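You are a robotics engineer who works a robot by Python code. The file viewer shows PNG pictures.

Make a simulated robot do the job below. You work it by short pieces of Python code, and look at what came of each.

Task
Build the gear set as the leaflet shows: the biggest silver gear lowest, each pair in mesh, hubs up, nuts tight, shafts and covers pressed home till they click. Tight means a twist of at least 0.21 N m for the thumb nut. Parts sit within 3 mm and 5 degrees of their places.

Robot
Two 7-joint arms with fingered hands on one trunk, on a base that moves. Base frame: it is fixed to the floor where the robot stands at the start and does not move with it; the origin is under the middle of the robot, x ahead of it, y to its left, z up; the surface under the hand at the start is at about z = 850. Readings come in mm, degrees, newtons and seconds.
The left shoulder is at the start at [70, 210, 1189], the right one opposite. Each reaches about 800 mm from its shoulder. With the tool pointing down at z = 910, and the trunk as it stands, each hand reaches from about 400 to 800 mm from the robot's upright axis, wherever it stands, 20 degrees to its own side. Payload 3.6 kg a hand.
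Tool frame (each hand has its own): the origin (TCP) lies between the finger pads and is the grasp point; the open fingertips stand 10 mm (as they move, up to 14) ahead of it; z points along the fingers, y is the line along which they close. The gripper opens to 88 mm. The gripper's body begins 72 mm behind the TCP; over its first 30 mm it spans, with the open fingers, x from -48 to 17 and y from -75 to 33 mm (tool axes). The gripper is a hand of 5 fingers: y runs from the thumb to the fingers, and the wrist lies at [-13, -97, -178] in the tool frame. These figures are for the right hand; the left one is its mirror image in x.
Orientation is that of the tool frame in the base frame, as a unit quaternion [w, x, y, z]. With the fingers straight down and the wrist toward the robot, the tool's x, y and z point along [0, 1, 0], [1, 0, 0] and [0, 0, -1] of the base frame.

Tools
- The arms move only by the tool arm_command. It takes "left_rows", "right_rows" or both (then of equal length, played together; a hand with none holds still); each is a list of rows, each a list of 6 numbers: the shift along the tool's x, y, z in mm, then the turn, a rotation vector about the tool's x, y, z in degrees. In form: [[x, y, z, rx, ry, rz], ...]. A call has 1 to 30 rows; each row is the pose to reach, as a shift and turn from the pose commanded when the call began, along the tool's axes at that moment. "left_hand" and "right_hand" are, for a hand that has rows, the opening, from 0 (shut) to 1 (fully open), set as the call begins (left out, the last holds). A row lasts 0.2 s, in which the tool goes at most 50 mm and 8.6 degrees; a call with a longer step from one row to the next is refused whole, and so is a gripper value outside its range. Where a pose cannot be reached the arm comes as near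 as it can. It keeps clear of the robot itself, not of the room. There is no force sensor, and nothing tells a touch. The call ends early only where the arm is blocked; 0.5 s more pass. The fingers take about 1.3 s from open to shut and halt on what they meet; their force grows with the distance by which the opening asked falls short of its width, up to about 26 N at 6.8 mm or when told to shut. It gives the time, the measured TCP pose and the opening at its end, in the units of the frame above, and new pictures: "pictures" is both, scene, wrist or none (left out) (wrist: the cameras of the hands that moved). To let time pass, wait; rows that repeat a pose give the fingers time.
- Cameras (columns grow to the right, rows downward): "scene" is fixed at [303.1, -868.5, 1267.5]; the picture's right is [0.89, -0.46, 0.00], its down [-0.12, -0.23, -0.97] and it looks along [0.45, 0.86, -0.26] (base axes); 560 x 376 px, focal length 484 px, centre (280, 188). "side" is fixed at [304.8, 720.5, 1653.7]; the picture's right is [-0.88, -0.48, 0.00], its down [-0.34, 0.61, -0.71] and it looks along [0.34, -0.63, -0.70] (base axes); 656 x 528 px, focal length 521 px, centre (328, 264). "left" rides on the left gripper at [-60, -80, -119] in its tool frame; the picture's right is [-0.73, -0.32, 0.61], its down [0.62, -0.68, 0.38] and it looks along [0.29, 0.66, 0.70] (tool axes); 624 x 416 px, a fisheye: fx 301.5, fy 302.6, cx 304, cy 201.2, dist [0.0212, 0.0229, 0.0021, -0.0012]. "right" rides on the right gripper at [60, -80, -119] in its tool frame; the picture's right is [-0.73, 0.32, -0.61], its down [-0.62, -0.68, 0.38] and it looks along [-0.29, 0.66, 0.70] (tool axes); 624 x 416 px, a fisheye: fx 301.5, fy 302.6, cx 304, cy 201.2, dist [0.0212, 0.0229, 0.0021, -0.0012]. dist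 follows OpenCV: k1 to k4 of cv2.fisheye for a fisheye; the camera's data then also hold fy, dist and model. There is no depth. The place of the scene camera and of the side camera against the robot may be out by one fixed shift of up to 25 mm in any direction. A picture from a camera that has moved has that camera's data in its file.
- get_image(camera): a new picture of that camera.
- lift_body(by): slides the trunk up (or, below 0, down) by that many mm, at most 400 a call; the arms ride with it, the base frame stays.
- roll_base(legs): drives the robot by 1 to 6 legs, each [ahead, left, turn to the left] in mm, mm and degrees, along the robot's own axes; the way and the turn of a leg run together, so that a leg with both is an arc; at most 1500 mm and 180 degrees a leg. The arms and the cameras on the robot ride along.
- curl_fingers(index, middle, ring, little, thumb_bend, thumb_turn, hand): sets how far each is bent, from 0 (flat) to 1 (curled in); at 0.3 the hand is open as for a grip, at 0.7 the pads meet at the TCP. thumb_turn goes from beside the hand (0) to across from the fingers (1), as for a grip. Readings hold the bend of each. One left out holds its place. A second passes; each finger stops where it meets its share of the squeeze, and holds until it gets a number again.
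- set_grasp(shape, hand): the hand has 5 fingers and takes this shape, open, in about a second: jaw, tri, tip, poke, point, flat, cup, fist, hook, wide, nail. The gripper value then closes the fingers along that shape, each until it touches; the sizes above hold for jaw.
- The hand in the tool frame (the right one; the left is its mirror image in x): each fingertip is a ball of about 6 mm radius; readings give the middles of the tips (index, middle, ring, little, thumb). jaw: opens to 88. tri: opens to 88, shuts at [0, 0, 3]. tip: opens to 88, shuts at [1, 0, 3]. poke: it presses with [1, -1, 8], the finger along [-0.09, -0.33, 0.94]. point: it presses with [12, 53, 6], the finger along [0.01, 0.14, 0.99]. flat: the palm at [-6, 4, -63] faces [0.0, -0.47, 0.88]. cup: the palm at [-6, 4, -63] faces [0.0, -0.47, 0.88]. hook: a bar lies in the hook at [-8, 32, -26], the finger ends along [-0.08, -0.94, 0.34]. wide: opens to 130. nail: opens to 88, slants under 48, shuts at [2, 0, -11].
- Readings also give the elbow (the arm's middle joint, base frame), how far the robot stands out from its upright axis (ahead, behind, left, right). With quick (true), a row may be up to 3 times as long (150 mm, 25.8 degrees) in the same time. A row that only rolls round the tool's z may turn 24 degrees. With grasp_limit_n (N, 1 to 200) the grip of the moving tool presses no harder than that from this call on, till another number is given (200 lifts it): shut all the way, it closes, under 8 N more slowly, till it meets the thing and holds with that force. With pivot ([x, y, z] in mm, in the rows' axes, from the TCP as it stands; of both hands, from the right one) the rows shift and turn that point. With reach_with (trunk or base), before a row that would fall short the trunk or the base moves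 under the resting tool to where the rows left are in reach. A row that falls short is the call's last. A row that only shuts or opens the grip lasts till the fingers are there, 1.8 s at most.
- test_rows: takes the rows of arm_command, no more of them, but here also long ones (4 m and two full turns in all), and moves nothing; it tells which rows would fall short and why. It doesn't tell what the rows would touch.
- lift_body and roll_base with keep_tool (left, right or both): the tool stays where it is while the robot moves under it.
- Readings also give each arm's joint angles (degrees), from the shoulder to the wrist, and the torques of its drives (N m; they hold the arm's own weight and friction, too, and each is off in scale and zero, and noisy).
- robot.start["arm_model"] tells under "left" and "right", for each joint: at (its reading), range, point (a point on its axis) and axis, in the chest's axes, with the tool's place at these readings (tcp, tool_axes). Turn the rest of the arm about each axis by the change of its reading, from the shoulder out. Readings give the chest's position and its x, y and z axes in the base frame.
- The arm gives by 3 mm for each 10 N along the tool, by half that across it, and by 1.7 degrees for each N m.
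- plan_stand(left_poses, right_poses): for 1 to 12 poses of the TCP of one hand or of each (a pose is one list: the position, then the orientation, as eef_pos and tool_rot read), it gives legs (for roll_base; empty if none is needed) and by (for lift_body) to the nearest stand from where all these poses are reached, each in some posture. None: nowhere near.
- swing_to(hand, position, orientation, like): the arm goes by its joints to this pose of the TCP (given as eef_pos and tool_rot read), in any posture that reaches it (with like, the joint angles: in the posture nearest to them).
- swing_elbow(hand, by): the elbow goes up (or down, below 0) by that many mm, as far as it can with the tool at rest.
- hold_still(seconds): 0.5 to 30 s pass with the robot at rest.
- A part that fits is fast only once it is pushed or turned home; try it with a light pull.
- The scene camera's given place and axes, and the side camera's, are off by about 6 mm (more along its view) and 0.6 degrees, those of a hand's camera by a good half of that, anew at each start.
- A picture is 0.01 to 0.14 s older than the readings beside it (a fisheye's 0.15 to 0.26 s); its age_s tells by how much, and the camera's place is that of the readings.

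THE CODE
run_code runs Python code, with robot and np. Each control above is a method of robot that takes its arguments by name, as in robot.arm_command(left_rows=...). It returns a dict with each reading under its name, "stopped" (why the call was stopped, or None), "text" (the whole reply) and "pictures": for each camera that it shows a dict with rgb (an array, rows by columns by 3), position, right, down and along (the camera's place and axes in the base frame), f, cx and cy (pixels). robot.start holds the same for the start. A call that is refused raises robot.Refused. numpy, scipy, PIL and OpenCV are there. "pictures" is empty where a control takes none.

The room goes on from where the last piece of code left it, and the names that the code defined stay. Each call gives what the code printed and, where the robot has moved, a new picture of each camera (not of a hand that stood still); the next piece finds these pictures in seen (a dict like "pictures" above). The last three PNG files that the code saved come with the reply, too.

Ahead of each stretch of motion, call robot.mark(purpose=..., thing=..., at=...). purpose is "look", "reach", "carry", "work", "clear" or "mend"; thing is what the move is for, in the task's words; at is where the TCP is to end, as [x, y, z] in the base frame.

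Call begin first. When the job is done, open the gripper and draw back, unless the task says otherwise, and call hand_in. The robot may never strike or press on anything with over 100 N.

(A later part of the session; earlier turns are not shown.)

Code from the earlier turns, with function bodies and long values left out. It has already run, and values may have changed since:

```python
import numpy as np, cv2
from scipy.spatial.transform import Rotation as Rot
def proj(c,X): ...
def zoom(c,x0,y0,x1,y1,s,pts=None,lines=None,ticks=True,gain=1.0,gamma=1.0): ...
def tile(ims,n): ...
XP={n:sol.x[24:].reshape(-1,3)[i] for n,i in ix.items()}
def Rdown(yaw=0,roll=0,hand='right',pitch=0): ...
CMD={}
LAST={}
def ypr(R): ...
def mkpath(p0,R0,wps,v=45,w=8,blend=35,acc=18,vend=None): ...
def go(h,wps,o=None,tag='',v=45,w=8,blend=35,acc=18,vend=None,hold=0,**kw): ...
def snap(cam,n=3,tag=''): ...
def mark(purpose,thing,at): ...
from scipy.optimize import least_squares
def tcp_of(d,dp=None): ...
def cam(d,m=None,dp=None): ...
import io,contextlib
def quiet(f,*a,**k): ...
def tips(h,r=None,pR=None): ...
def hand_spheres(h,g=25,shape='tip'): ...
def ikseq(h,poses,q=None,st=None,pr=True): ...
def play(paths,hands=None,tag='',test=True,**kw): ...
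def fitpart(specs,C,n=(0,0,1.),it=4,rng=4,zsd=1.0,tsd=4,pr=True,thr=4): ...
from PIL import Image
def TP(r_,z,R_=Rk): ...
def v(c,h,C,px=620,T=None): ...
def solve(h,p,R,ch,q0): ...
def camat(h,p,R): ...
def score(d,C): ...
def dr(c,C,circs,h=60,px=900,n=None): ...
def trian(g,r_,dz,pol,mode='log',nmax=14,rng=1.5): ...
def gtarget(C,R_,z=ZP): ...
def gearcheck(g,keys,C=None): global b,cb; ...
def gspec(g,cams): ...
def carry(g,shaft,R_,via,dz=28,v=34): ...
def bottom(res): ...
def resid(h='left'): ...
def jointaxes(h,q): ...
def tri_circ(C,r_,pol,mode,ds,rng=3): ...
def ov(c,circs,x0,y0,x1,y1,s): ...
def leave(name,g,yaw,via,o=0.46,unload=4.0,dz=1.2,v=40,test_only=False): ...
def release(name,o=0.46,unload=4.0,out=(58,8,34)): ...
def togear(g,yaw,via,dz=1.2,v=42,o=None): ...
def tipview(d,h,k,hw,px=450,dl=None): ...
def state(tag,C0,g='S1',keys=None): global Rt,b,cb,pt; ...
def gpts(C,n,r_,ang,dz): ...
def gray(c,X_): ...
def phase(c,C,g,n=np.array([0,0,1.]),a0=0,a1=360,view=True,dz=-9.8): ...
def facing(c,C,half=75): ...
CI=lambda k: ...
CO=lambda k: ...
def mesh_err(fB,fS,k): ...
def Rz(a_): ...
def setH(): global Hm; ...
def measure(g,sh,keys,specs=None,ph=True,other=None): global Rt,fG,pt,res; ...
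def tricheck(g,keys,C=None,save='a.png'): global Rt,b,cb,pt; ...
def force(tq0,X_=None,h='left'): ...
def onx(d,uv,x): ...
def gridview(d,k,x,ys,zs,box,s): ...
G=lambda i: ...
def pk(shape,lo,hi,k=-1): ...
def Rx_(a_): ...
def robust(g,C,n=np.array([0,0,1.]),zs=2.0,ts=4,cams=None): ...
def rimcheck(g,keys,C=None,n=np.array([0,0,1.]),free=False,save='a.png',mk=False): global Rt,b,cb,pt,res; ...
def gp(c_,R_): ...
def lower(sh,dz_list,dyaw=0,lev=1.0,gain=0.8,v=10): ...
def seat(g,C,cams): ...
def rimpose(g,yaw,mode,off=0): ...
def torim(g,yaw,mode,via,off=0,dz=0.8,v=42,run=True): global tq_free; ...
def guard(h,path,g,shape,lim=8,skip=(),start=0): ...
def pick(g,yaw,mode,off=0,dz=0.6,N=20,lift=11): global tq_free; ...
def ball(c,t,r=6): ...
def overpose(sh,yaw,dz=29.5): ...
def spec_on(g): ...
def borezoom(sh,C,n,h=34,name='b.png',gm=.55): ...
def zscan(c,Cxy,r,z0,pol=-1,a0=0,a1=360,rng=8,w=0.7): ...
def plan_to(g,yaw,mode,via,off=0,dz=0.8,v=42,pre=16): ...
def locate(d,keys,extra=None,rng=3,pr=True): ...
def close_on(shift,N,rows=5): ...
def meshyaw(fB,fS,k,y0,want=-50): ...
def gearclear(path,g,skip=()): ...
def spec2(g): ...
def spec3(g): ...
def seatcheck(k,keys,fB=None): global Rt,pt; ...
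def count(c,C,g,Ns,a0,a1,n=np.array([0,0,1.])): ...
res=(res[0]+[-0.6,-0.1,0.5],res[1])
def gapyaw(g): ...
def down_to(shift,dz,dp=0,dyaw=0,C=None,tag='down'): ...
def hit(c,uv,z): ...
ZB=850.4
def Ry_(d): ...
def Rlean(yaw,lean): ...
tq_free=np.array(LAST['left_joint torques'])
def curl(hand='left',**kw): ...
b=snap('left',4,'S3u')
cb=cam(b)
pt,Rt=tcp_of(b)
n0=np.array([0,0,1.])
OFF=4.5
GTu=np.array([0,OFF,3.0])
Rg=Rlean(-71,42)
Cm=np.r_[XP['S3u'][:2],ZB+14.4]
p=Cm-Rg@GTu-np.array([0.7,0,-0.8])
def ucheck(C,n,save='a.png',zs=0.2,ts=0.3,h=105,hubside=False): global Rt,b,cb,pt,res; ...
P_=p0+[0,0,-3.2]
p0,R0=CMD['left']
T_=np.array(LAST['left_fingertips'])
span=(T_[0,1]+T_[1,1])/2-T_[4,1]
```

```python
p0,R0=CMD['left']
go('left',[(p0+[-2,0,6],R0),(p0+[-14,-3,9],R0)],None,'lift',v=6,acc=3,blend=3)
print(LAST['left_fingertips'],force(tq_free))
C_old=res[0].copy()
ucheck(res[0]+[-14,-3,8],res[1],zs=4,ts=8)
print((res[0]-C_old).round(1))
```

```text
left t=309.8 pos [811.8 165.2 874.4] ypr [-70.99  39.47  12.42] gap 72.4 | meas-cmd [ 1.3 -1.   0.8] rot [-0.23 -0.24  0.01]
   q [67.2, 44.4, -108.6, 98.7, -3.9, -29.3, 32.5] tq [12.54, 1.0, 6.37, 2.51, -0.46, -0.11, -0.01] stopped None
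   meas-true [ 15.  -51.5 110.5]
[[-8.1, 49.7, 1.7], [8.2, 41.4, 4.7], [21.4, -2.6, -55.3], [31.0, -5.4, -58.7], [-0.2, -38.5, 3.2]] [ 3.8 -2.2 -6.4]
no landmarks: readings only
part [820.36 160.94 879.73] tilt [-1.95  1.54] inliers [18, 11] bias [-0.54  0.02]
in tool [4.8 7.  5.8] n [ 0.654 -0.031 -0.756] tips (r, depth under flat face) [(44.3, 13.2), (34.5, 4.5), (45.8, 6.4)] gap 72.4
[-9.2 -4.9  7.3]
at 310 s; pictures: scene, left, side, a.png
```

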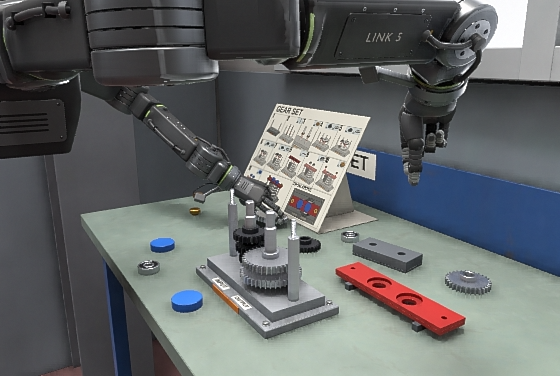

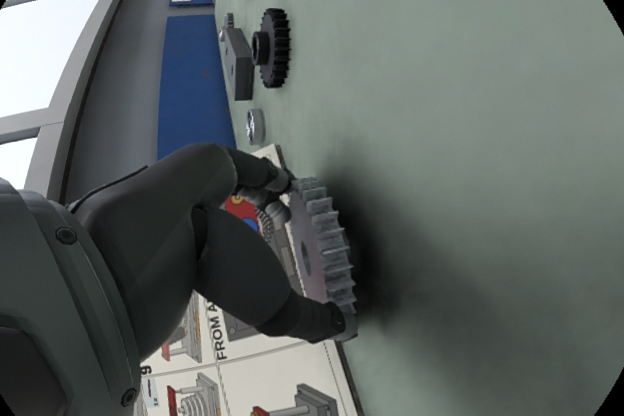

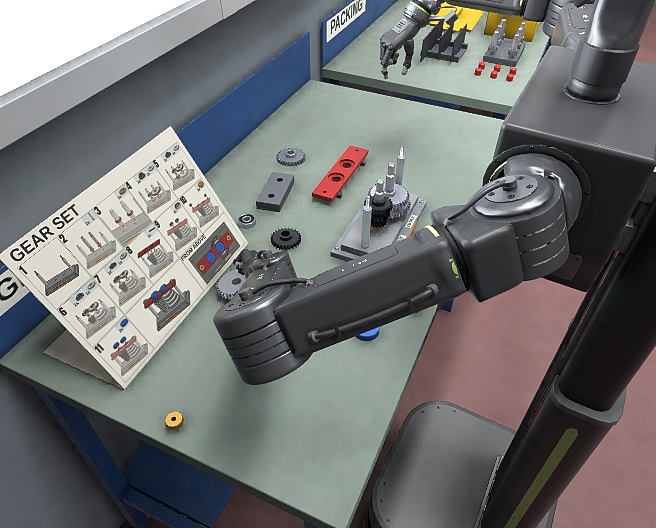

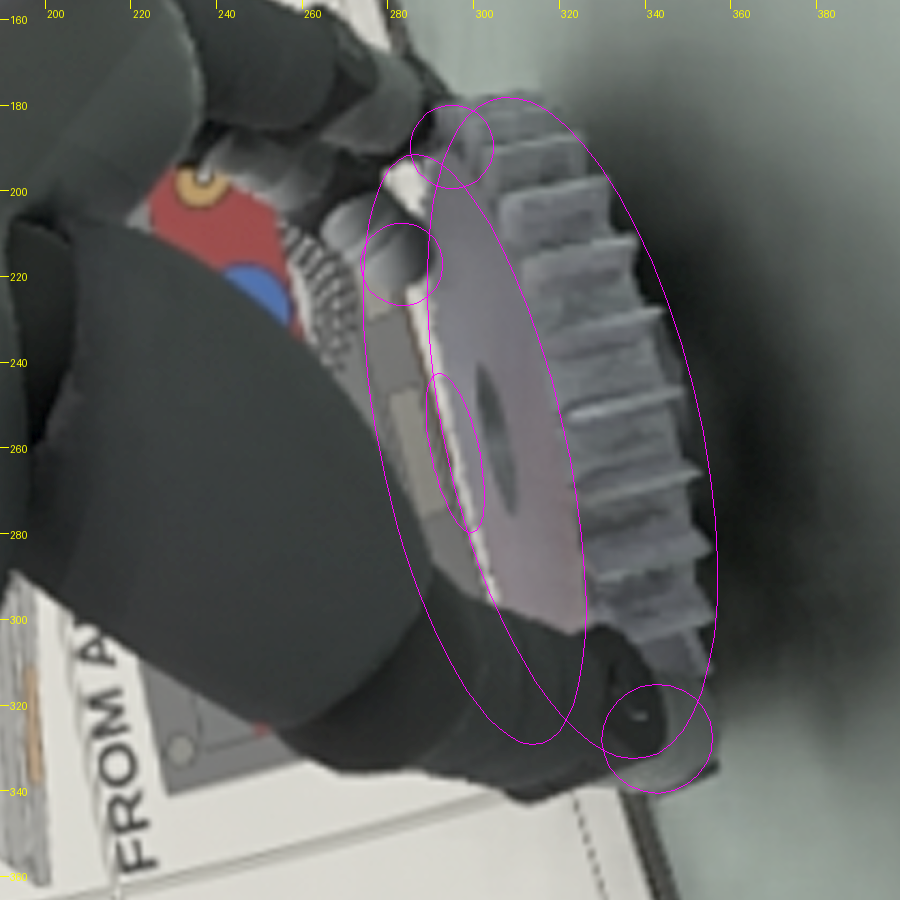

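```python
b=snap('left',4,'S3u'); locate(b,['B4','bea2','rkA','rkB'],rng=4); cb=cam(b); pt,Rt=tcp_of(b)
sd=snap('side',6,'S3u'); cd=cam(sd); sc=snap('scene',4,'S3u'); cs=cam(sc)
def Rax(ax,d): return Rot.from_rotvec(np.array(ax)/np.linalg.norm(ax)*np.radians(d)).as_matrix()
best=None
for tl in(6,10,14):
  for dz in(0,3,6):
    n_=Rax(Rt[:,1],-tl)@n0; C_=np.array([817,163,872.4+dz])
    s=io.StringIO() if 'io' in globals() else None
    r_=quiet(fitpart,[(cb,10.35,0,1,'log',0),(cb,38.1,0,-1,'log',1),(cd,38.1,0,-1,'log',0),(cd,10.35,0,1,'log',0)],C_,n_,4,4,4,8)
    print(tl,dz,r_[0].round(1),np.degrees(r_[1][:2]).round(1))
res=fitpart([(cb,10.35,0,1,'log',0),(cb,38.1,0,-1,'log',1),(cd,38.1,0,-1,'log',0),(cd,10.35,0,1,'log',0)],r_[0],r_[1],4,2,4,8)
def ushow(cams_,name='a.png'):
    T=tips('left',pR=(pt,Rt)); d_=T-res[0]; hh=d_@res[1]
    print('in tool',(Rt.T@(res[0]-6.5*res[1]-pt)).round(1),'n',(Rt.T@res[1]).round(3),'tips (r, depth)',[(round(float(np.linalg.norm(d_[i]-hh[i]*res[1])),1),round(float(-hh[i]),1)) for i in(0,1,4)])
    low=min(gpts(res[0],res[1],r,np.arange(0,360,5),dz)[:,2].min() for r,dz in((43.75,0),(43.75,-12.3),(15,-22))); print('lowest over bench',round(low-ZB,1),'tilt',np.degrees(np.arccos(res[1][2])).round(1))
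    ims=[]
    for c in cams_:
        uu=proj(c,gpts(res[0],res[1],56,np.arange(0,360,10),-6)); u=uu.mean(0); h=int(np.ptp(uu,axis=0).max()/2)+3
        ims.append(zoom(c,int(u[0])-h,int(u[1])-h,int(u[0])+h,int(u[1])+h,310/h,lines=[proj(c,gpts(res[0],res[1],r,np.arange(0,361,6),dz)) for r,dz in((10.35,0),(38.1,0),(43.75,-12.3),(15,-22))]+[ball(c,t) for t in T[[0,1,4]]],gamma=.7,ticks=False))
    tile(ims,3).save(name)
ushow([cb,cd,cs])
```

```text
no landmarks: readings only
6 0 [824.1 159.6 872.7] [ 7.7 -0.5]
6 3 [824.1 159.6 872.7] [ 8.  -0.6]
6 6 [820.5 163.7 877.9] [ 8.1 -0.7]
10 0 [824.1 159.6 872.7] [ 7.9 -0.6]
10 3 [824.1 159.6 872.7] [ 8.1 -0.6]
10 6 [820.6 163.6 877.9] [ 8.5 -0.6]
14 0 [824.1 159.6 872.7] [ 8.1 -0.6]
14 3 [824.1 159.6 872.7] [ 8.  -0.6]
14 6 [818.1 166.3 881.8] [10.8  0.4]
part [818.06 166.42 881.87] tilt [10.78  0.69] inliers [38, 14, 33, 72] bias [ 0.47  0.01  0.08 -0.14]
in tool [5.1 0.5 3. ] n [ 0.794  0.055 -0.605] tips (r, depth) [(50.5, 13.5), (40.9, 2.8), (38.8, 13.0)]
lowest over bench 7.0 tilt 10.9
at 310 s; pictures: a.png
```

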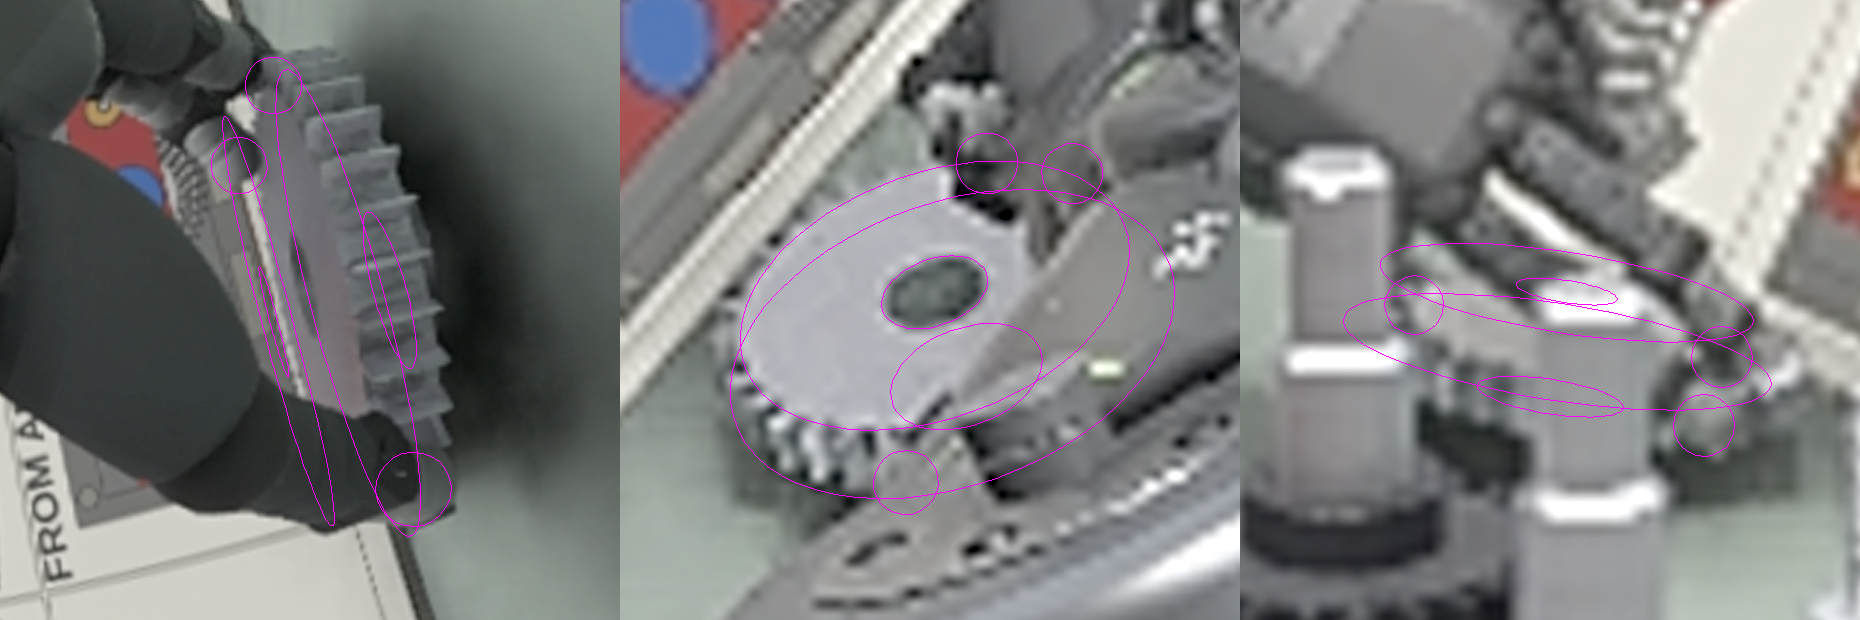

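```python
uvd=proj(cd,res[0]); uvb=np.array([305.3,257.3])
s_=least_squares(lambda x:np.r_[proj(cb,x)-uvb,(proj(cd,x)-uvd)*3],res[0]); print(s_.x,s_.fun)
for tl in(10,14,18,22):
    n_=Rax(Rt[:,1],-tl)@n0
    r_=fitpart([(cb,10.35,0,1,'log',0),(cb,38.1,0,-1,'log',1),(cd,38.1,0,-1,'log',0),(cd,10.35,0,1,'log',0)],s_.x,n_,4,1.5,1,6)
res=r_
ushow([cb,cd,cs])
```

```text
[824.71834618 158.9534348  872.1876    ] [ 0.2835652   0.24806335  0.18601713 -0.41507243]
part [824.09 159.59 872.69] tilt [ 8.03 -0.64] inliers [71, 9, 39, 72] bias [-0.05  0.97  0.25 -0.14]
part [824.07 159.61 872.69] tilt [ 7.9  -0.56] inliers [72, 10, 40, 72] bias [-0.08  0.97  0.25 -0.15]
part [824.09 159.59 872.68] tilt [ 8.03 -0.61] inliers [71, 9, 39, 72] bias [-0.04  0.97  0.24 -0.15]
part [823.91 160.24 873.27] tilt [18.14  5.56] inliers [9, 6, 13, 55] bias [ 0.02 -0.02 -0.19 -0.03]
in tool [ 1.4  8.5 10.9] n [ 0.879  0.016 -0.476] tips (r, depth) [(43.2, 9.7), (32.9, -3.0), (47.6, 4.9)]
lowest over bench -3.2 tilt 19.3
at 310 s; pictures: a.png
```

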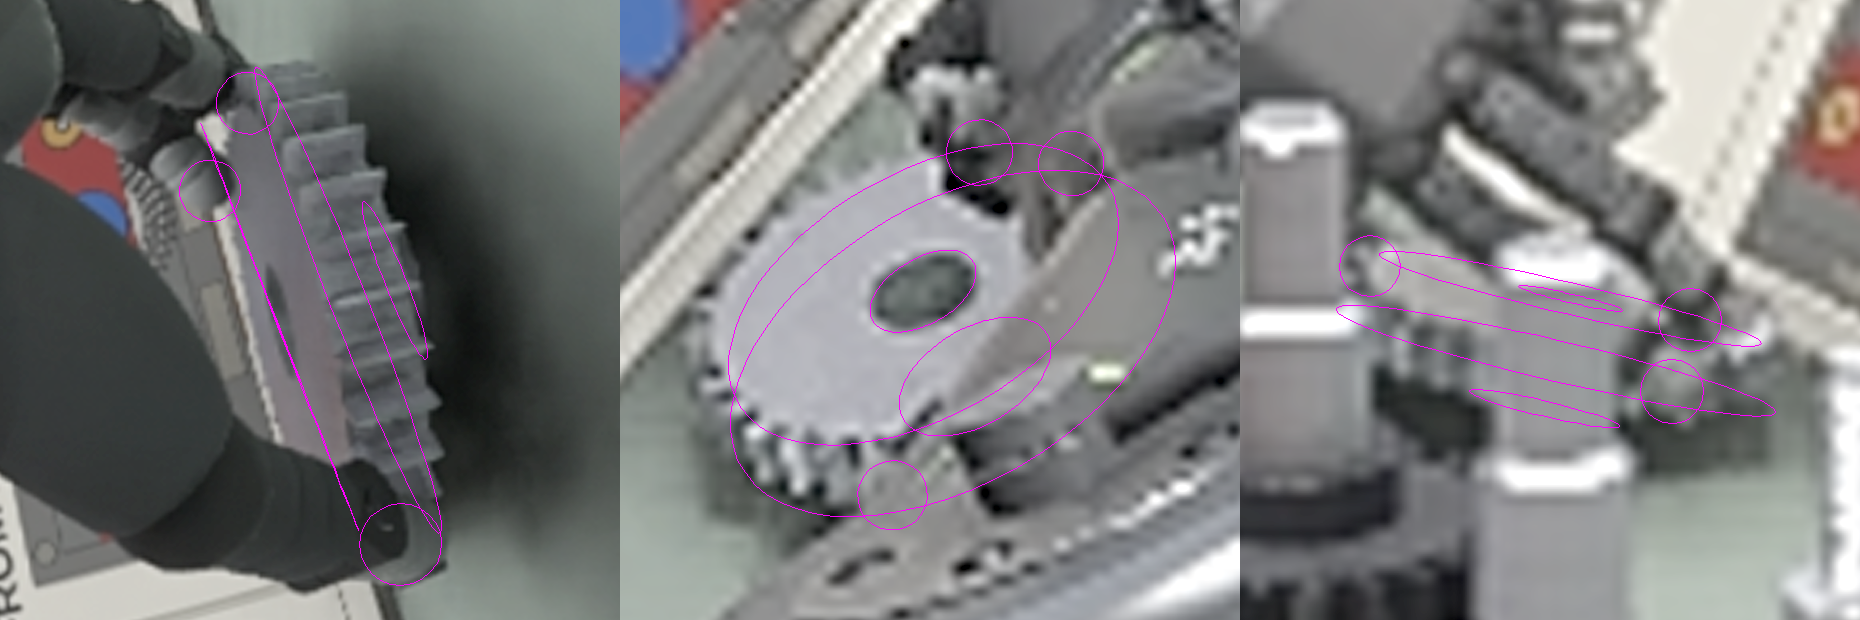

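```python
res=fitpart([(cb,10.35,0,1,'log',0),(cb,38.1,0,-1,'log',1),(cd,38.1,0,-1,'log',0),(cd,10.35,0,1,'log',0)],s_.x,Rax(Rt[:,1],-10)@n0,4,1.5,1,6)
ushow([cb,cd,cs])
T=tips('left',pR=(pt,Rt)); e2=Rt[:,1]-res[1]*(Rt[:,1]@res[1]); e2/=np.linalg.norm(e2); e1=np.cross(res[1],e2)
print([(np.array([e1,e2,res[1]])@(T[i]-res[0])).round(1) for i in(0,1,4)],e1.round(2))
Image.fromarray((255*(np.array(cb['rgb'],float)[140:370,180:400]/255)**.55).astype('uint8')).resize((1100,1150),Image.LANCZOS).save('b.png')
```

```text
part [824.09 159.59 872.69] tilt [ 8.03 -0.64] inliers [71, 9, 39, 72] bias [-0.05  0.97  0.25 -0.14]
in tool [ 1.7  8.8 12.4] n [ 0.761  0.061 -0.646] tips (r, depth) [(43.3, 4.5), (31.9, -5.4), (48.2, 4.9)]
lowest over bench -1.6 tilt 8.1
[array([-14.5,  40.8,  -4.5]), array([-1.7, 31.9,  5.4]), array([ -8.3, -47.5,  -4.9])] [ 0.94  0.32 -0.13]
at 310 s; pictures: a.png, b.png
```

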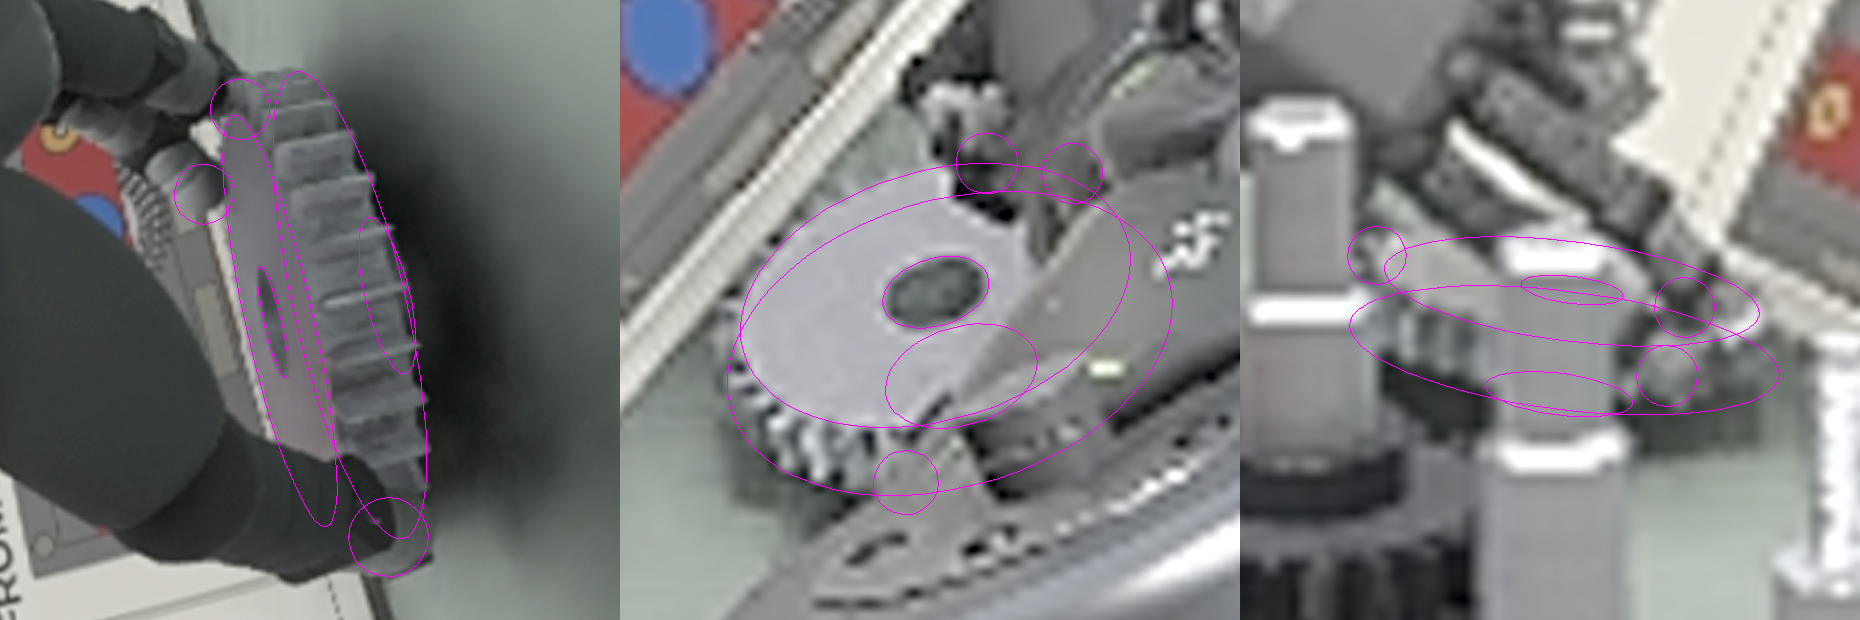

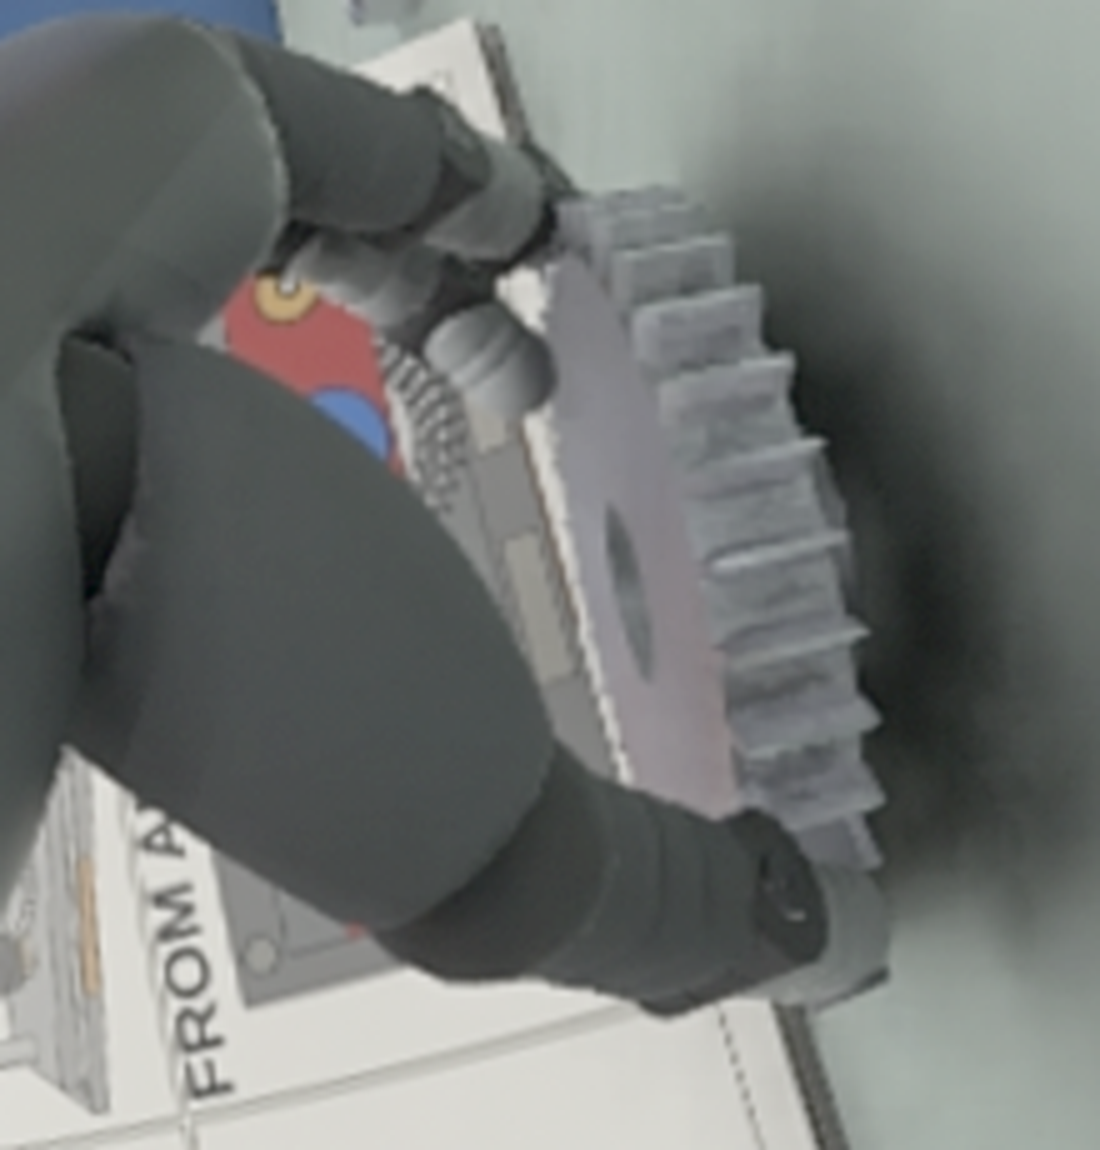

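```python
def flipplan(C,yaw,yt=-50.,yf=24.,pitch=14.,zt=2.5,zf=3.0):
    ey=Rdown(yaw)[:,1]; O=np.r_[C[:2],ZB]; W=lambda u,k:O+ey*u+np.array([0,0,k])
    R1=Rdown(yaw)@Rx_(pitch); th=np.array([0,yt,zt])
    P=lambda u,k,R_=R1:W(u,k)-R_@th
    out=dict(hover=(P(-23,44),R1),touch=(P(-23,29),R1),press=(P(-31,23.3),R1))
    piv=W(-45.3,0); ax=R1[:,0]; p1=out['press'][0]; arc=[]
    for a_ in np.arange(6.5,52.1,6.5):
        Q=Rax(ax,-a_); arc.append((piv+Q@(p1-piv)+[0,0,5*max(0,(a_-26)/26)],Q@R1))
    out['arc']=arc; pe,Re=arc[-1]
    out['push']=[(pe-ey*s+[0,0,dz],Re) for s,dz in((15,0),(30,0),(45,-1),(60,-5),(75,-11),(90,-16),(104,-16))]
    return out
print(ypr(Rdown(-62)@Rx_(14)),(Rdown(-62)@Rx_(14))[:,1])
for yaw in(-55,-62,-70):
    FP=flipplan(np.array([823,159.6]),yaw); print('yaw',yaw)
    seq=[FP['hover'],FP['press']]+FP['arc'][1::2]+FP['push'][2::2]
    ikseq('left',seq)
for P_,R_ in [FP['touch'],FP['press']]+FP['arc'][1::2]+FP['push'][2::2]:
    print('thumb',(P_+R_@np.array([0,-50,2.5])-[0,0,ZB]).round(),'finger9',(P_+R_@np.array([0,9,3])-[0,0,ZB]).round(),'finger24',(P_+R_@np.array([0,24,3])-[0,0,ZB]).round(),'cam',(P_+R_@np.array([-60,-80,-119.])-[0,0,ZB]).round())
```

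```text
[-62.          -6.52146603  12.33366078] [ 0.45552625 -0.85672028 -0.2419219 ]
yaw -55
    [838. 138. 885.] [ 63.  26. -80.  66.  76. -56. -18.] err 0.0 margin 25.0 elbow [ 584.  348. 1149.] wrist [ 819.  187. 1081.]
    [833. 145. 864.] [ 61.  27. -80.  65.  76. -54. -19.] err 0.0 margin 27.0 elbow [ 579.  348. 1140.] wrist [ 814.  194. 1060.]
    [831. 149. 878.] [ 56.  35. -75.  75.  79. -44. -23.] err 0.0 margin 37.0 elbow [ 552.  390. 1132.] wrist [ 787.  233. 1057.]
    [826. 155. 890.] [ 49.  41. -69.  81.  87. -33. -34.] err 0.0 margin 48.0 elbow [ 520.  418. 1119.] wrist [ 761.  270. 1044.]
    [820. 163. 903.] [ 37.  43. -55.  83. 103. -29. -56.] err 0.0 margin 52.0 elbow [ 482.  430. 1092.] wrist [ 737.  304. 1024.]
    [813. 174. 914.] [ 22.  39. -36.  82. 119. -34. -81.] err 0.0 margin 45.0 elbow [ 443.  416. 1053.] wrist [717. 333. 994.]
    [787. 210. 913.] [ 16.  44. -30.  85. 123. -37. -85.] err 0.0 margin 41.0 elbow [ 414.  438. 1058.] wrist [691. 370. 993.]
    [770. 235. 903.] [ 11.  45. -26.  85. 126. -39. -89.] err 0.0 margin 38.0 elbow [ 396.  445. 1058.] wrist [674. 394. 983.]
    [754. 259. 898.] [  7.  47. -23.  85. 129. -42. -92.] err 0.0 margin 35.0 elbow [ 379.  453. 1061.] wrist [657. 418. 978.]
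yaw -62
    [835. 137. 885.] [ 62.  26. -78.  65.  78. -59. -27.] err 0.0 margin 22.0 elbow [ 584.  344. 1145.] wrist [ 822.  187. 1081.]
    [832. 144. 864.] [ 60.  26. -78.  63.  78. -56. -29.] err 0.0 margin 25.0 elbow [ 579.  344. 1136.] wrist [ 819.  195. 1060.]
    [829. 148. 878.] [ 55.  34. -72.  72.  84. -48. -35.] err 0.0 margin 33.0 elbow [ 553.  383. 1126.] wrist [ 796.  236. 1057.]
    [826. 155. 890.] [ 47.  39. -64.  76.  94. -40. -48.] err 0.0 margin 41.0 elbow [ 522.  408. 1110.] wrist [ 775.  277. 1044.]
    [821. 164. 903.] [ 37.  40. -50.  77. 109. -39. -67.] err 0.0 margin 42.0 elbow [ 489.  417. 1085.] wrist [ 755.  313. 1024.]
    [815. 175. 914.] [ 27.  37. -36.  75. 122. -44. -87.] err 0.0 margin 37.0 elbow [ 460.  409. 1057.] wrist [739. 345. 994.]
    [794. 214. 913.] [ 22.  42. -32.  77. 126. -47. -89.] err 0.0 margin 34.0 elbow [ 437.  430. 1062.] wrist [718. 384. 993.]
    [780. 241. 903.] [ 19.  44. -29.  76. 128. -50. -93.] err 0.0 margin 31.0 elbow [ 423.  438. 1063.] wrist [704. 411. 983.]
    [766. 266. 898.] [ 16.  46. -27.  75. 131. -53. -96.] err 0.0 margin 28.0 elbow [ 411.  447. 1066.] wrist [690. 436. 978.]
yaw -70
    [832. 135. 885.] [ 61.  25. -75.  63.  80. -61. -37.] err 0.0 margin 20.0 elbow [ 584.  339. 1141.] wrist [ 826.  187. 1081.]
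    [829. 143. 864.] [ 59.  25. -75.  61.  80. -59. -40.] err 0.0 margin 22.0 elbow [ 579.  339. 1133.] wrist [ 824.  195. 1060.]
    [828. 147. 878.] [ 54.  31. -68.  68.  88. -53. -48.] err 0.0 margin 28.0 elbow [ 555.  374. 1121.] wrist [ 807.  239. 1057.]
    [825. 154. 890.] [ 47.  36. -59.  70.  99. -49. -61.] err 0.0 margin 32.0 elbow [ 528.  395. 1104.] wrist [ 792.  282. 1044.]
    [821. 164. 903.] [ 39.  37. -48.  70. 112. -50. -77.] err 0.0 margin 31.0 elbow [ 503.  402. 1084.] wrist [ 778.  321. 1024.]
    [817. 176. 914.] [ 32.  35. -37.  65. 124. -56. -92.] err 0.0 margin 25.0 elbow [ 484.  396. 1063.] wrist [765. 354. 994.]
    [802. 218. 913.] [ 29.  39. -34.  66. 127. -60. -94.] err 0.0 margin 21.0 elbow [ 468.  416. 1068.] wrist [750. 397. 993.]
    [792. 246. 903.] [ 28.  40. -33.  63. 129. -64. -98.] err 0.0 margin 17.0 elbow [ 460.  424. 1069.] wrist [740. 425. 983.]
    [782. 273. 898.] [  26.   42.  -31.   61.  130.  -67. -100.] err 0.0 margin 14.0 elbow [ 454.  431. 1072.] wrist [730. 452. 978.]
thumb [815. 181.  29.] finger9 [835. 128.  14.] finger24 [840. 114.  11.] cam [759. 160. 154.]
thumb [812. 189.  23.] finger9 [832. 135.   9.] finger24 [837. 121.   5.] cam [756. 168. 148.]
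thumb [810. 194.  26.] finger9 [831. 139.  24.] finger24 [836. 124.  24.] cam [745. 200. 148.]
thumb [808. 200.  27.] finger9 [828. 145.  39.] finger24 [833. 132.  42.] cam [733. 230. 140.]
thumb [806. 206.  30.] finger9 [825. 155.  54.] finger24 [829. 142.  60.] cam [723. 259. 127.]
thumb [804. 211.  31.] finger9 [820. 167.  67.] finger24 [824. 156.  76.] cam [714. 283. 108.]
thumb [789. 253.  30.] finger9 [805. 209.  66.] finger24 [809. 198.  75.] cam [699. 325. 107.]
thumb [779. 282.  20.] finger9 [795. 238.  56.] finger24 [799. 227.  65.] cam [689. 354.  97.]
thumb [769. 309.  15.] finger9 [785. 265.  51.] finger24 [789. 254.  60.] cam [679. 381.  92.]
at 310 s; pictures: none, as the robot has not moved
```

```python
def tri2(c1,u1,c2,u2):
    s=least_squares(lambda x:np.r_[proj(c1,x)-u1,proj(c2,x)-u2],[900,100,900.]); return s.x,np.abs(s.fun).max()
TR=tri2(cd,np.array([171.5,126.5]),cs,np.array([369,117.])); BR=hit(cd,(247,243),ZB+2); BL=hit(cd,(123.5,386),ZB+2)
print(TR,BR,BL)
nL=np.cross(BL-BR,TR[0]-BR); nL/=np.linalg.norm(nL); nL*=-np.sign(nL[0]); print(nL,'lean from vertical',np.degrees(np.arcsin(nL[2])))
hs=hand_spheres('left',30,'tri'); print(type(hs),[np.shape(x) for x in hs] if isinstance(hs,tuple) else np.shape(hs))
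def leafclear(P_,R_,g=30,shape='tri'):
    hs=hand_spheres('left',g,shape)
    C_,r_=(hs if isinstance(hs,tuple) else (np.array(hs)[:,:3],np.array(hs)[:,3]))
    return float((((P_+C_@R_.T)-BR)@nL-r_).min())
FP=flipplan(np.array([823,159.6]),-62)
print([round(leafclear(*x),1) for x in [FP['hover'],FP['touch'],FP['press']]+FP['arc'][1::2]], round(leafclear(*FP['hover'],50),1))
```

```text
(array([1028.30219814,   46.94612699, 1115.84414618]), np.float64(0.18904852349734824)) [886.58852083  34.6102439  852.4       ] [859.85328168 450.77560729 852.4       ]
[-0.87816057 -0.05641467  0.47502778] lean from vertical 28.36115899515037
<class 'numpy.ndarray'> (182, 4)
[21.3, 14.2, 14.4, 27.7, 41.1, 55.0, 67.6] 18.3
at 310 s; pictures: none, as the robot has not moved
```

```python
p0,R0=CMD['left']; ph_,Rh=FP['hover']
path=[(p0,R0)]*2+mkpath(p0,R0,[(p0+R0[:,1]*4-R0[:,2]*6+[0,0,8],R0),(p0+[0,-5,24],R0@Ry_(-8)),(ph_+[0,0,8],Rh)],v=10,w=7,acc=5,blend=8)
print(len(path),min(leafclear(*x,50) for x in path))
for P_,R_ in path[2:]: print((P_+np.array([[-7.5,50,3],[7.5,50,3],[0,-50,2]])@R_.T)[:,2].round(1)-ZB)
assert min(leafclear(*x,50) for x in path)>6
mark('mend','third silver gear',ph_)
play({'left':path},{'left':1.0},'release, upright')
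curl(index=0.52,middle=0.52)
sd=snap('side',4,'S3u'); cd=cam(sd)
b=snap('left',4,'S3u'); locate(b,['B4','bea2','rkA','rkB','cov2']); cb=cam(b); pt,Rt=tcp_of(b); setH()
r_=quiet(fitpart,[(cb,10.35,0,1,'log',0),(cb,38.1,0,-1,'log',0)],np.array([823,159.6,872.4]),n0,4,5,0.3,0.5)
res=fitpart([(cb,10.35,0,1,'log',0),(cb,38.1,0,-1,'log',0)],r_[0],n0,4,2,0.3,0.5)
ushow([cb,cd,cs]); print('vis-cmd',(pt-CMD['left'][0]).round(1))
```

```text
12 22.128985834891736
[20.1 30.1 25.8]
[28.3 38.4 34.1]
[37.  45.9 42.3]
[39.3 46.8 46. ]
[37.3 43.5 46.9]
[35.2 40.1 47.9]
[33.  36.5 49.1]
[30.7 32.8 50.4]
[28.5 29.2 51.8]
[27.3 27.3 52.5]
left t=314.1 pos [835.6 135.2 893.4] ypr [-61.98  -6.21  12.27] gap 86.3 | meas-cmd [ 0.3 -1.3  0.7] rot [-0.07 -0.31 -0.04]
   q [87.8, 22.1, -125.2, 67.3, 116.8, -34.9, -29.9] tq [14.3, -1.32, 5.24, -0.82, 0.03, 0.16, 0.02] stopped None
   meas-true [ 13.6 -50.7 112.9]
[0.49, 0.52, 0.95, 0.96, 0.33, 0.97] [[-5.5, 29.2, 3.4], [9.0, 26.2, 3.2], [20.6, -6.5, -47.3], [30.3, -6.7, -51.7], [-0.3, -49.4, 1.0]] None
locate left ['B4', 'bea2', 'rkA'] dp [ 1.07 -0.04  0.71 -0.08 -0.07  0.02] max res px 0.25 tcp [836.53 135.53 893.27] [-61.99  -6.08  12.42]
part [820.62 162.56 872.6 ] tilt [-0.3   0.12] inliers [4, 6] bias [0.01 0.11]
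in tool [ -1.6 -23.9  33.9] n [ 0.004 -0.244 -0.97 ] tips (r, depth) [(59.0, -10.1), (57.0, -11.1), (16.8, -31.6)]
lowest over bench 0.1 tilt 0.3
vis-cmd [ 1.3 -1.   0.5]
at 316 s; pictures: scene, left, side, a.png
```

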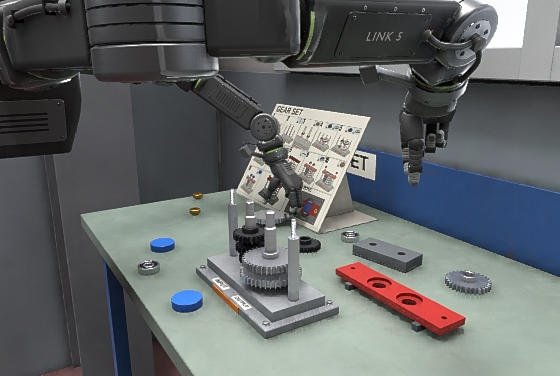

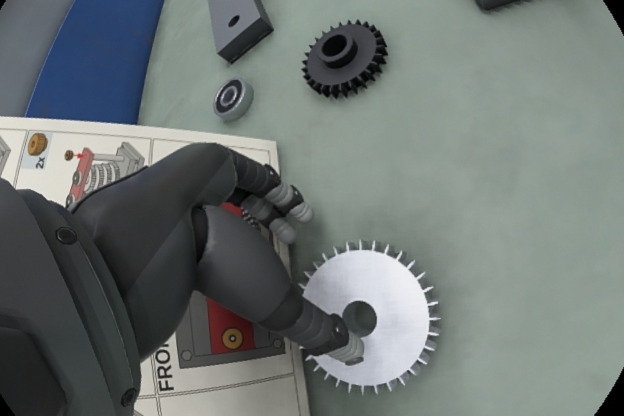

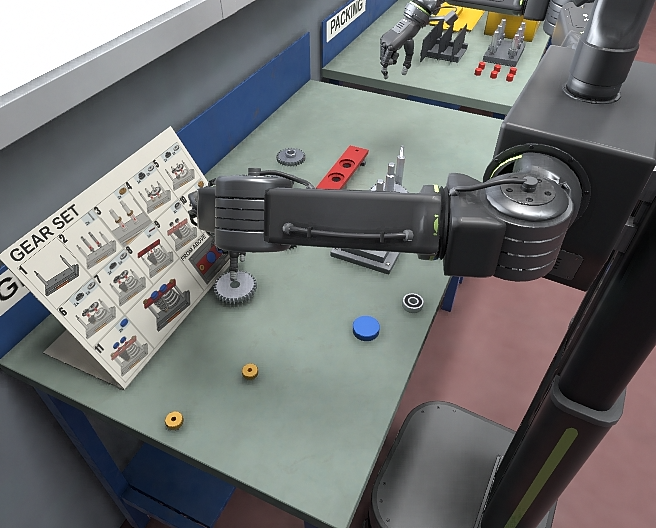

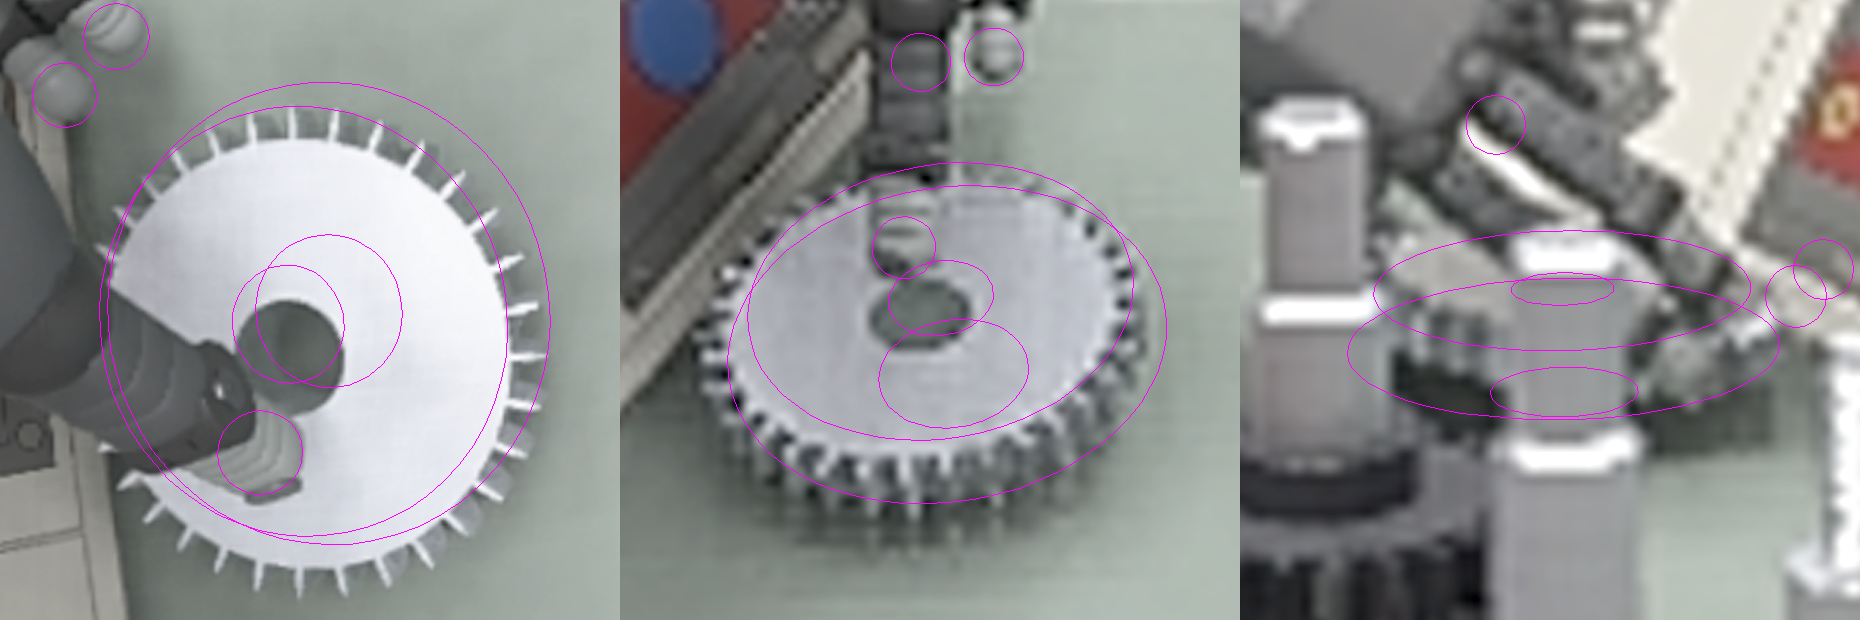

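```python
C0=hit(cb,(359,318),872.4)
r_=quiet(fitpart,[(cb,10.35,0,1,'log',0),(cb,38.1,0,-1,'log',0)],C0,n0,4,3,0.3,0.5)
res=fitpart([(cb,10.35,0,1,'log',0),(cb,38.1,0,-1,'log',0),(cd,38.1,0,-1,'log',0)],r_[0],n0,4,2,0.3,0.5)
sc=snap('scene',3,'S3u'); cs=cam(sc)
ushow([cb,cd,cs]); XP['S3u']=np.r_[res[0][:2],872.4]
fU,_=phase(cb,res[0],'S3',**facing(cb,res[0],100),dz=0,view=False)
P_=360/33; print('gap turn',((fU+P_/2+62)+P_/2)%P_-P_/2)
```

```text
part [820.83 168.45 872.75] tilt [-0.19  0.25] inliers [63, 54, 59] bias [-0.51  0.42  0.05]
in tool [  1.4 -28.9  35. ] n [ 0.007 -0.245 -0.97 ] tips (r, depth) [(64.4, -9.8), (61.6, -10.9), (11.7, -31.4)]
lowest over bench 0.3 tilt 0.3
S3 phase 1.82 pitch 10.91 score 2.27
gap turn 3.8181818181818157
at 316 s; pictures: a.png
```

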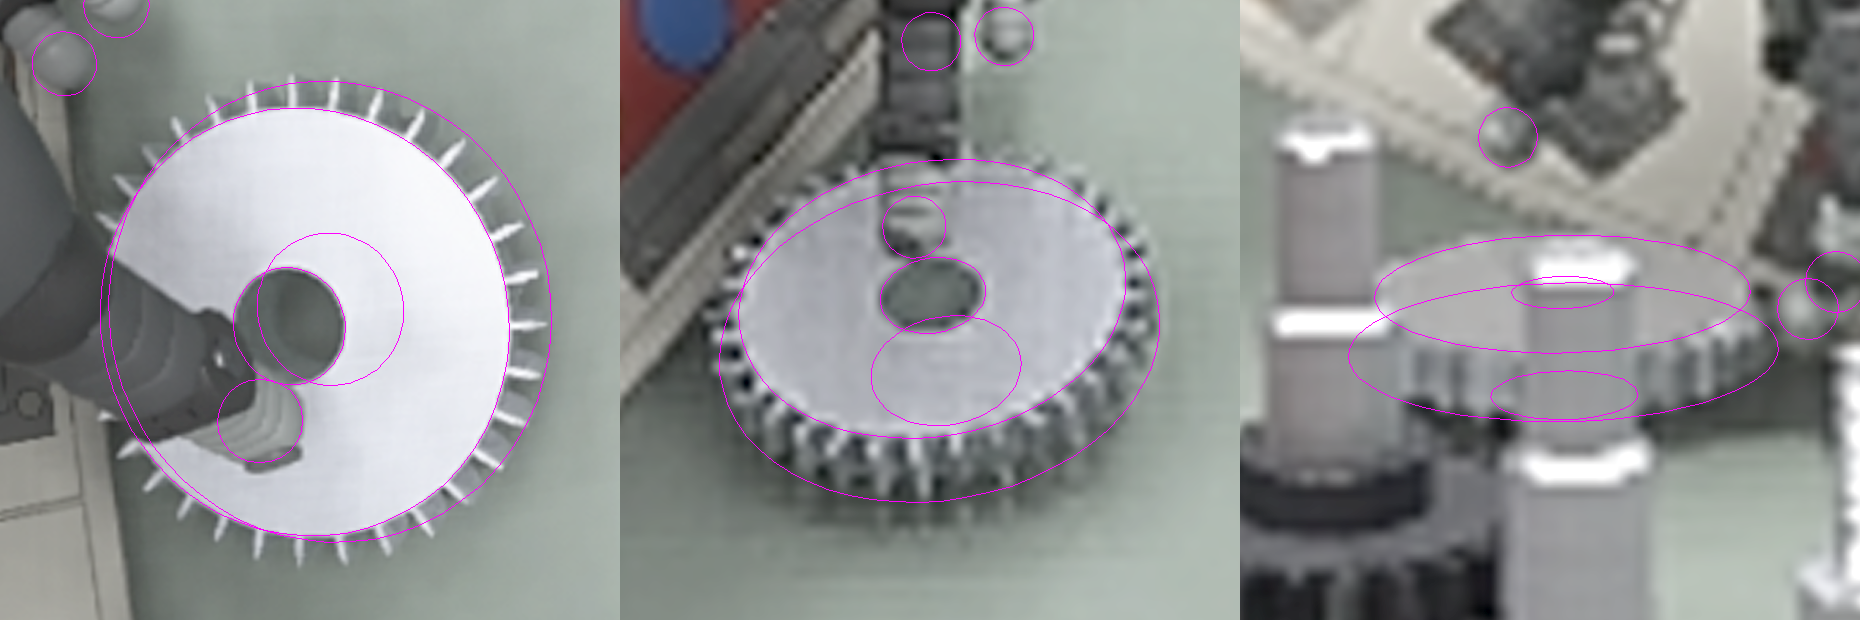

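```python
YF=-63.6; ey=Rdown(YF)[:,1]; ex=Rdown(YF)[:,0]; O_=np.r_[XP['S3u'][:2],ZB]-ex*0.7-np.array([0.8,-0.6,0.3])
W=lambda u,k:O_+ey*u+np.array([0,0,k])
R1=Rdown(YF)@Rx_(9.8); th=np.array([0,-49.4,1.3])
wps=[(W(-23,42)-R1@th,R1),(W(-25,28.5)-R1@th,R1),(W(-32,21.0)-R1@th,R1)]
for P_,R_ in wps:
    T=tips('left',pR=(P_,R_))-O_; print([(round(t@ey,1),round(t[2],1)) for t in T[[0,1,4]]],round(leafclear(P_,R_),1))
tq_free=np.array(LAST['left_joint torques'])
go('left',wps,None,'tip the gear',v=7,acc=4,blend=2,hold=1)
print(force(tq_free),LAST['left_fingertips'])
def fstate(C,n,fit=True,rng=3):
    global b,cb,pt,Rt,cd,cs,res
    sd=snap('side',4,'S3u'); cd=cam(sd); sc=snap('scene',3,'S3u'); cs=cam(sc)
    b=snap('left',4,'S3u'); locate(b,['B4','bea2','rkA','rkB','cov2','nut1']); cb=cam(b); pt,Rt=tcp_of(b)
    res=(C,n)
    if fit:
        sp=[(cb,10.35,0,1,'log',0),(cb,38.1,0,-1,'log',0),(cd,38.1,0,-1,'log',0),(cd,10.35,0,1,'log',0)]
        r_=quiet(fitpart,sp,C,n,4,rng,3,8); res=fitpart(sp,r_[0],r_[1],4,2,3,8)
    ushow([cb,cd,cs])
    T=tips('left',pR=(pt,Rt))-np.r_[XP['S3u'][:2],ZB]; print('tips u,k',[(round(t@ey,1),round(t[2],1)) for t in T[[0,1,4]]],'gear u,x',((res[0]-XP['S3u'])@ey).round(1),((res[0]-XP['S3u'])@ex).round(1))
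Q=Rax(ex,-17); piv0=np.r_[XP['S3u'][:2],ZB]-15*ey
print((Q@n0)@ey)
fstate(piv0+Q@(XP['S3u']-piv0),Q@n0)
```

```text
[(np.float64(54.1), np.float64(26.6)), (np.float64(51.2), np.float64(27.3)), (np.float64(-22.9), np.float64(42.3))] 26.6
[(np.float64(52.1), np.float64(13.1)), (np.float64(49.2), np.float64(13.8)), (np.float64(-24.9), np.float64(28.8))] 20.9
[(np.float64(45.1), np.float64(5.6)), (np.float64(42.2), np.float64(6.3)), (np.float64(-31.9), np.float64(21.3))] 19.7
left t=317.5 pos [828.1 151.6 864.6] ypr [-63.53  -4.15   8.68] gap 62.4 | meas-cmd [ 1.2 -2.   0.6] rot [-0.09 -0.2   0.04]
   q [82.3, 26.9, -121.3, 68.0, 116.9, -31.1, -37.6] tq [12.89, -0.36, 4.23, 0.03, -0.01, 0.23, 0.04] stopped None
   meas-true [ 15.5 -52.8 111.7]
[-0.9  0.7  4.4] [[-5.6, 26.3, 1.9], [9.0, 26.2, 3.2], [20.6, -6.5, -47.3], [30.3, -6.7, -51.7], [0.0, -52.1, 0.7]]
-0.29237170472273677
locate left ['B4', 'bea2', 'rkA'] dp [ 0.44  0.01  0.76 -0.07 -0.05  0.03] max res px 0.34 tcp [827.75 151.76 865.41] [-63.55  -4.1    8.62]
part [819.07 174.21 874.22] tilt [-6.4  15.13] inliers [38, 26, 39, 50] bias [-0.01  0.92  0.22 -0.09]
in tool [  2.1 -22.2   1.1] n [ 0.02  -0.441 -0.897] tips (r, depth) [(43.8, 28.8), (43.2, 29.6), (26.7, -7.0)]
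lowest over bench -1.6 tilt 16.7
tips u,k [(np.float64(43.6), np.float64(8.8)), (np.float64(43.3), np.float64(7.5)), (np.float64(-33.5), np.float64(23.0))] gear u,x -5.9 1.0
at 318 s; pictures: scene, left, side, a.png
```

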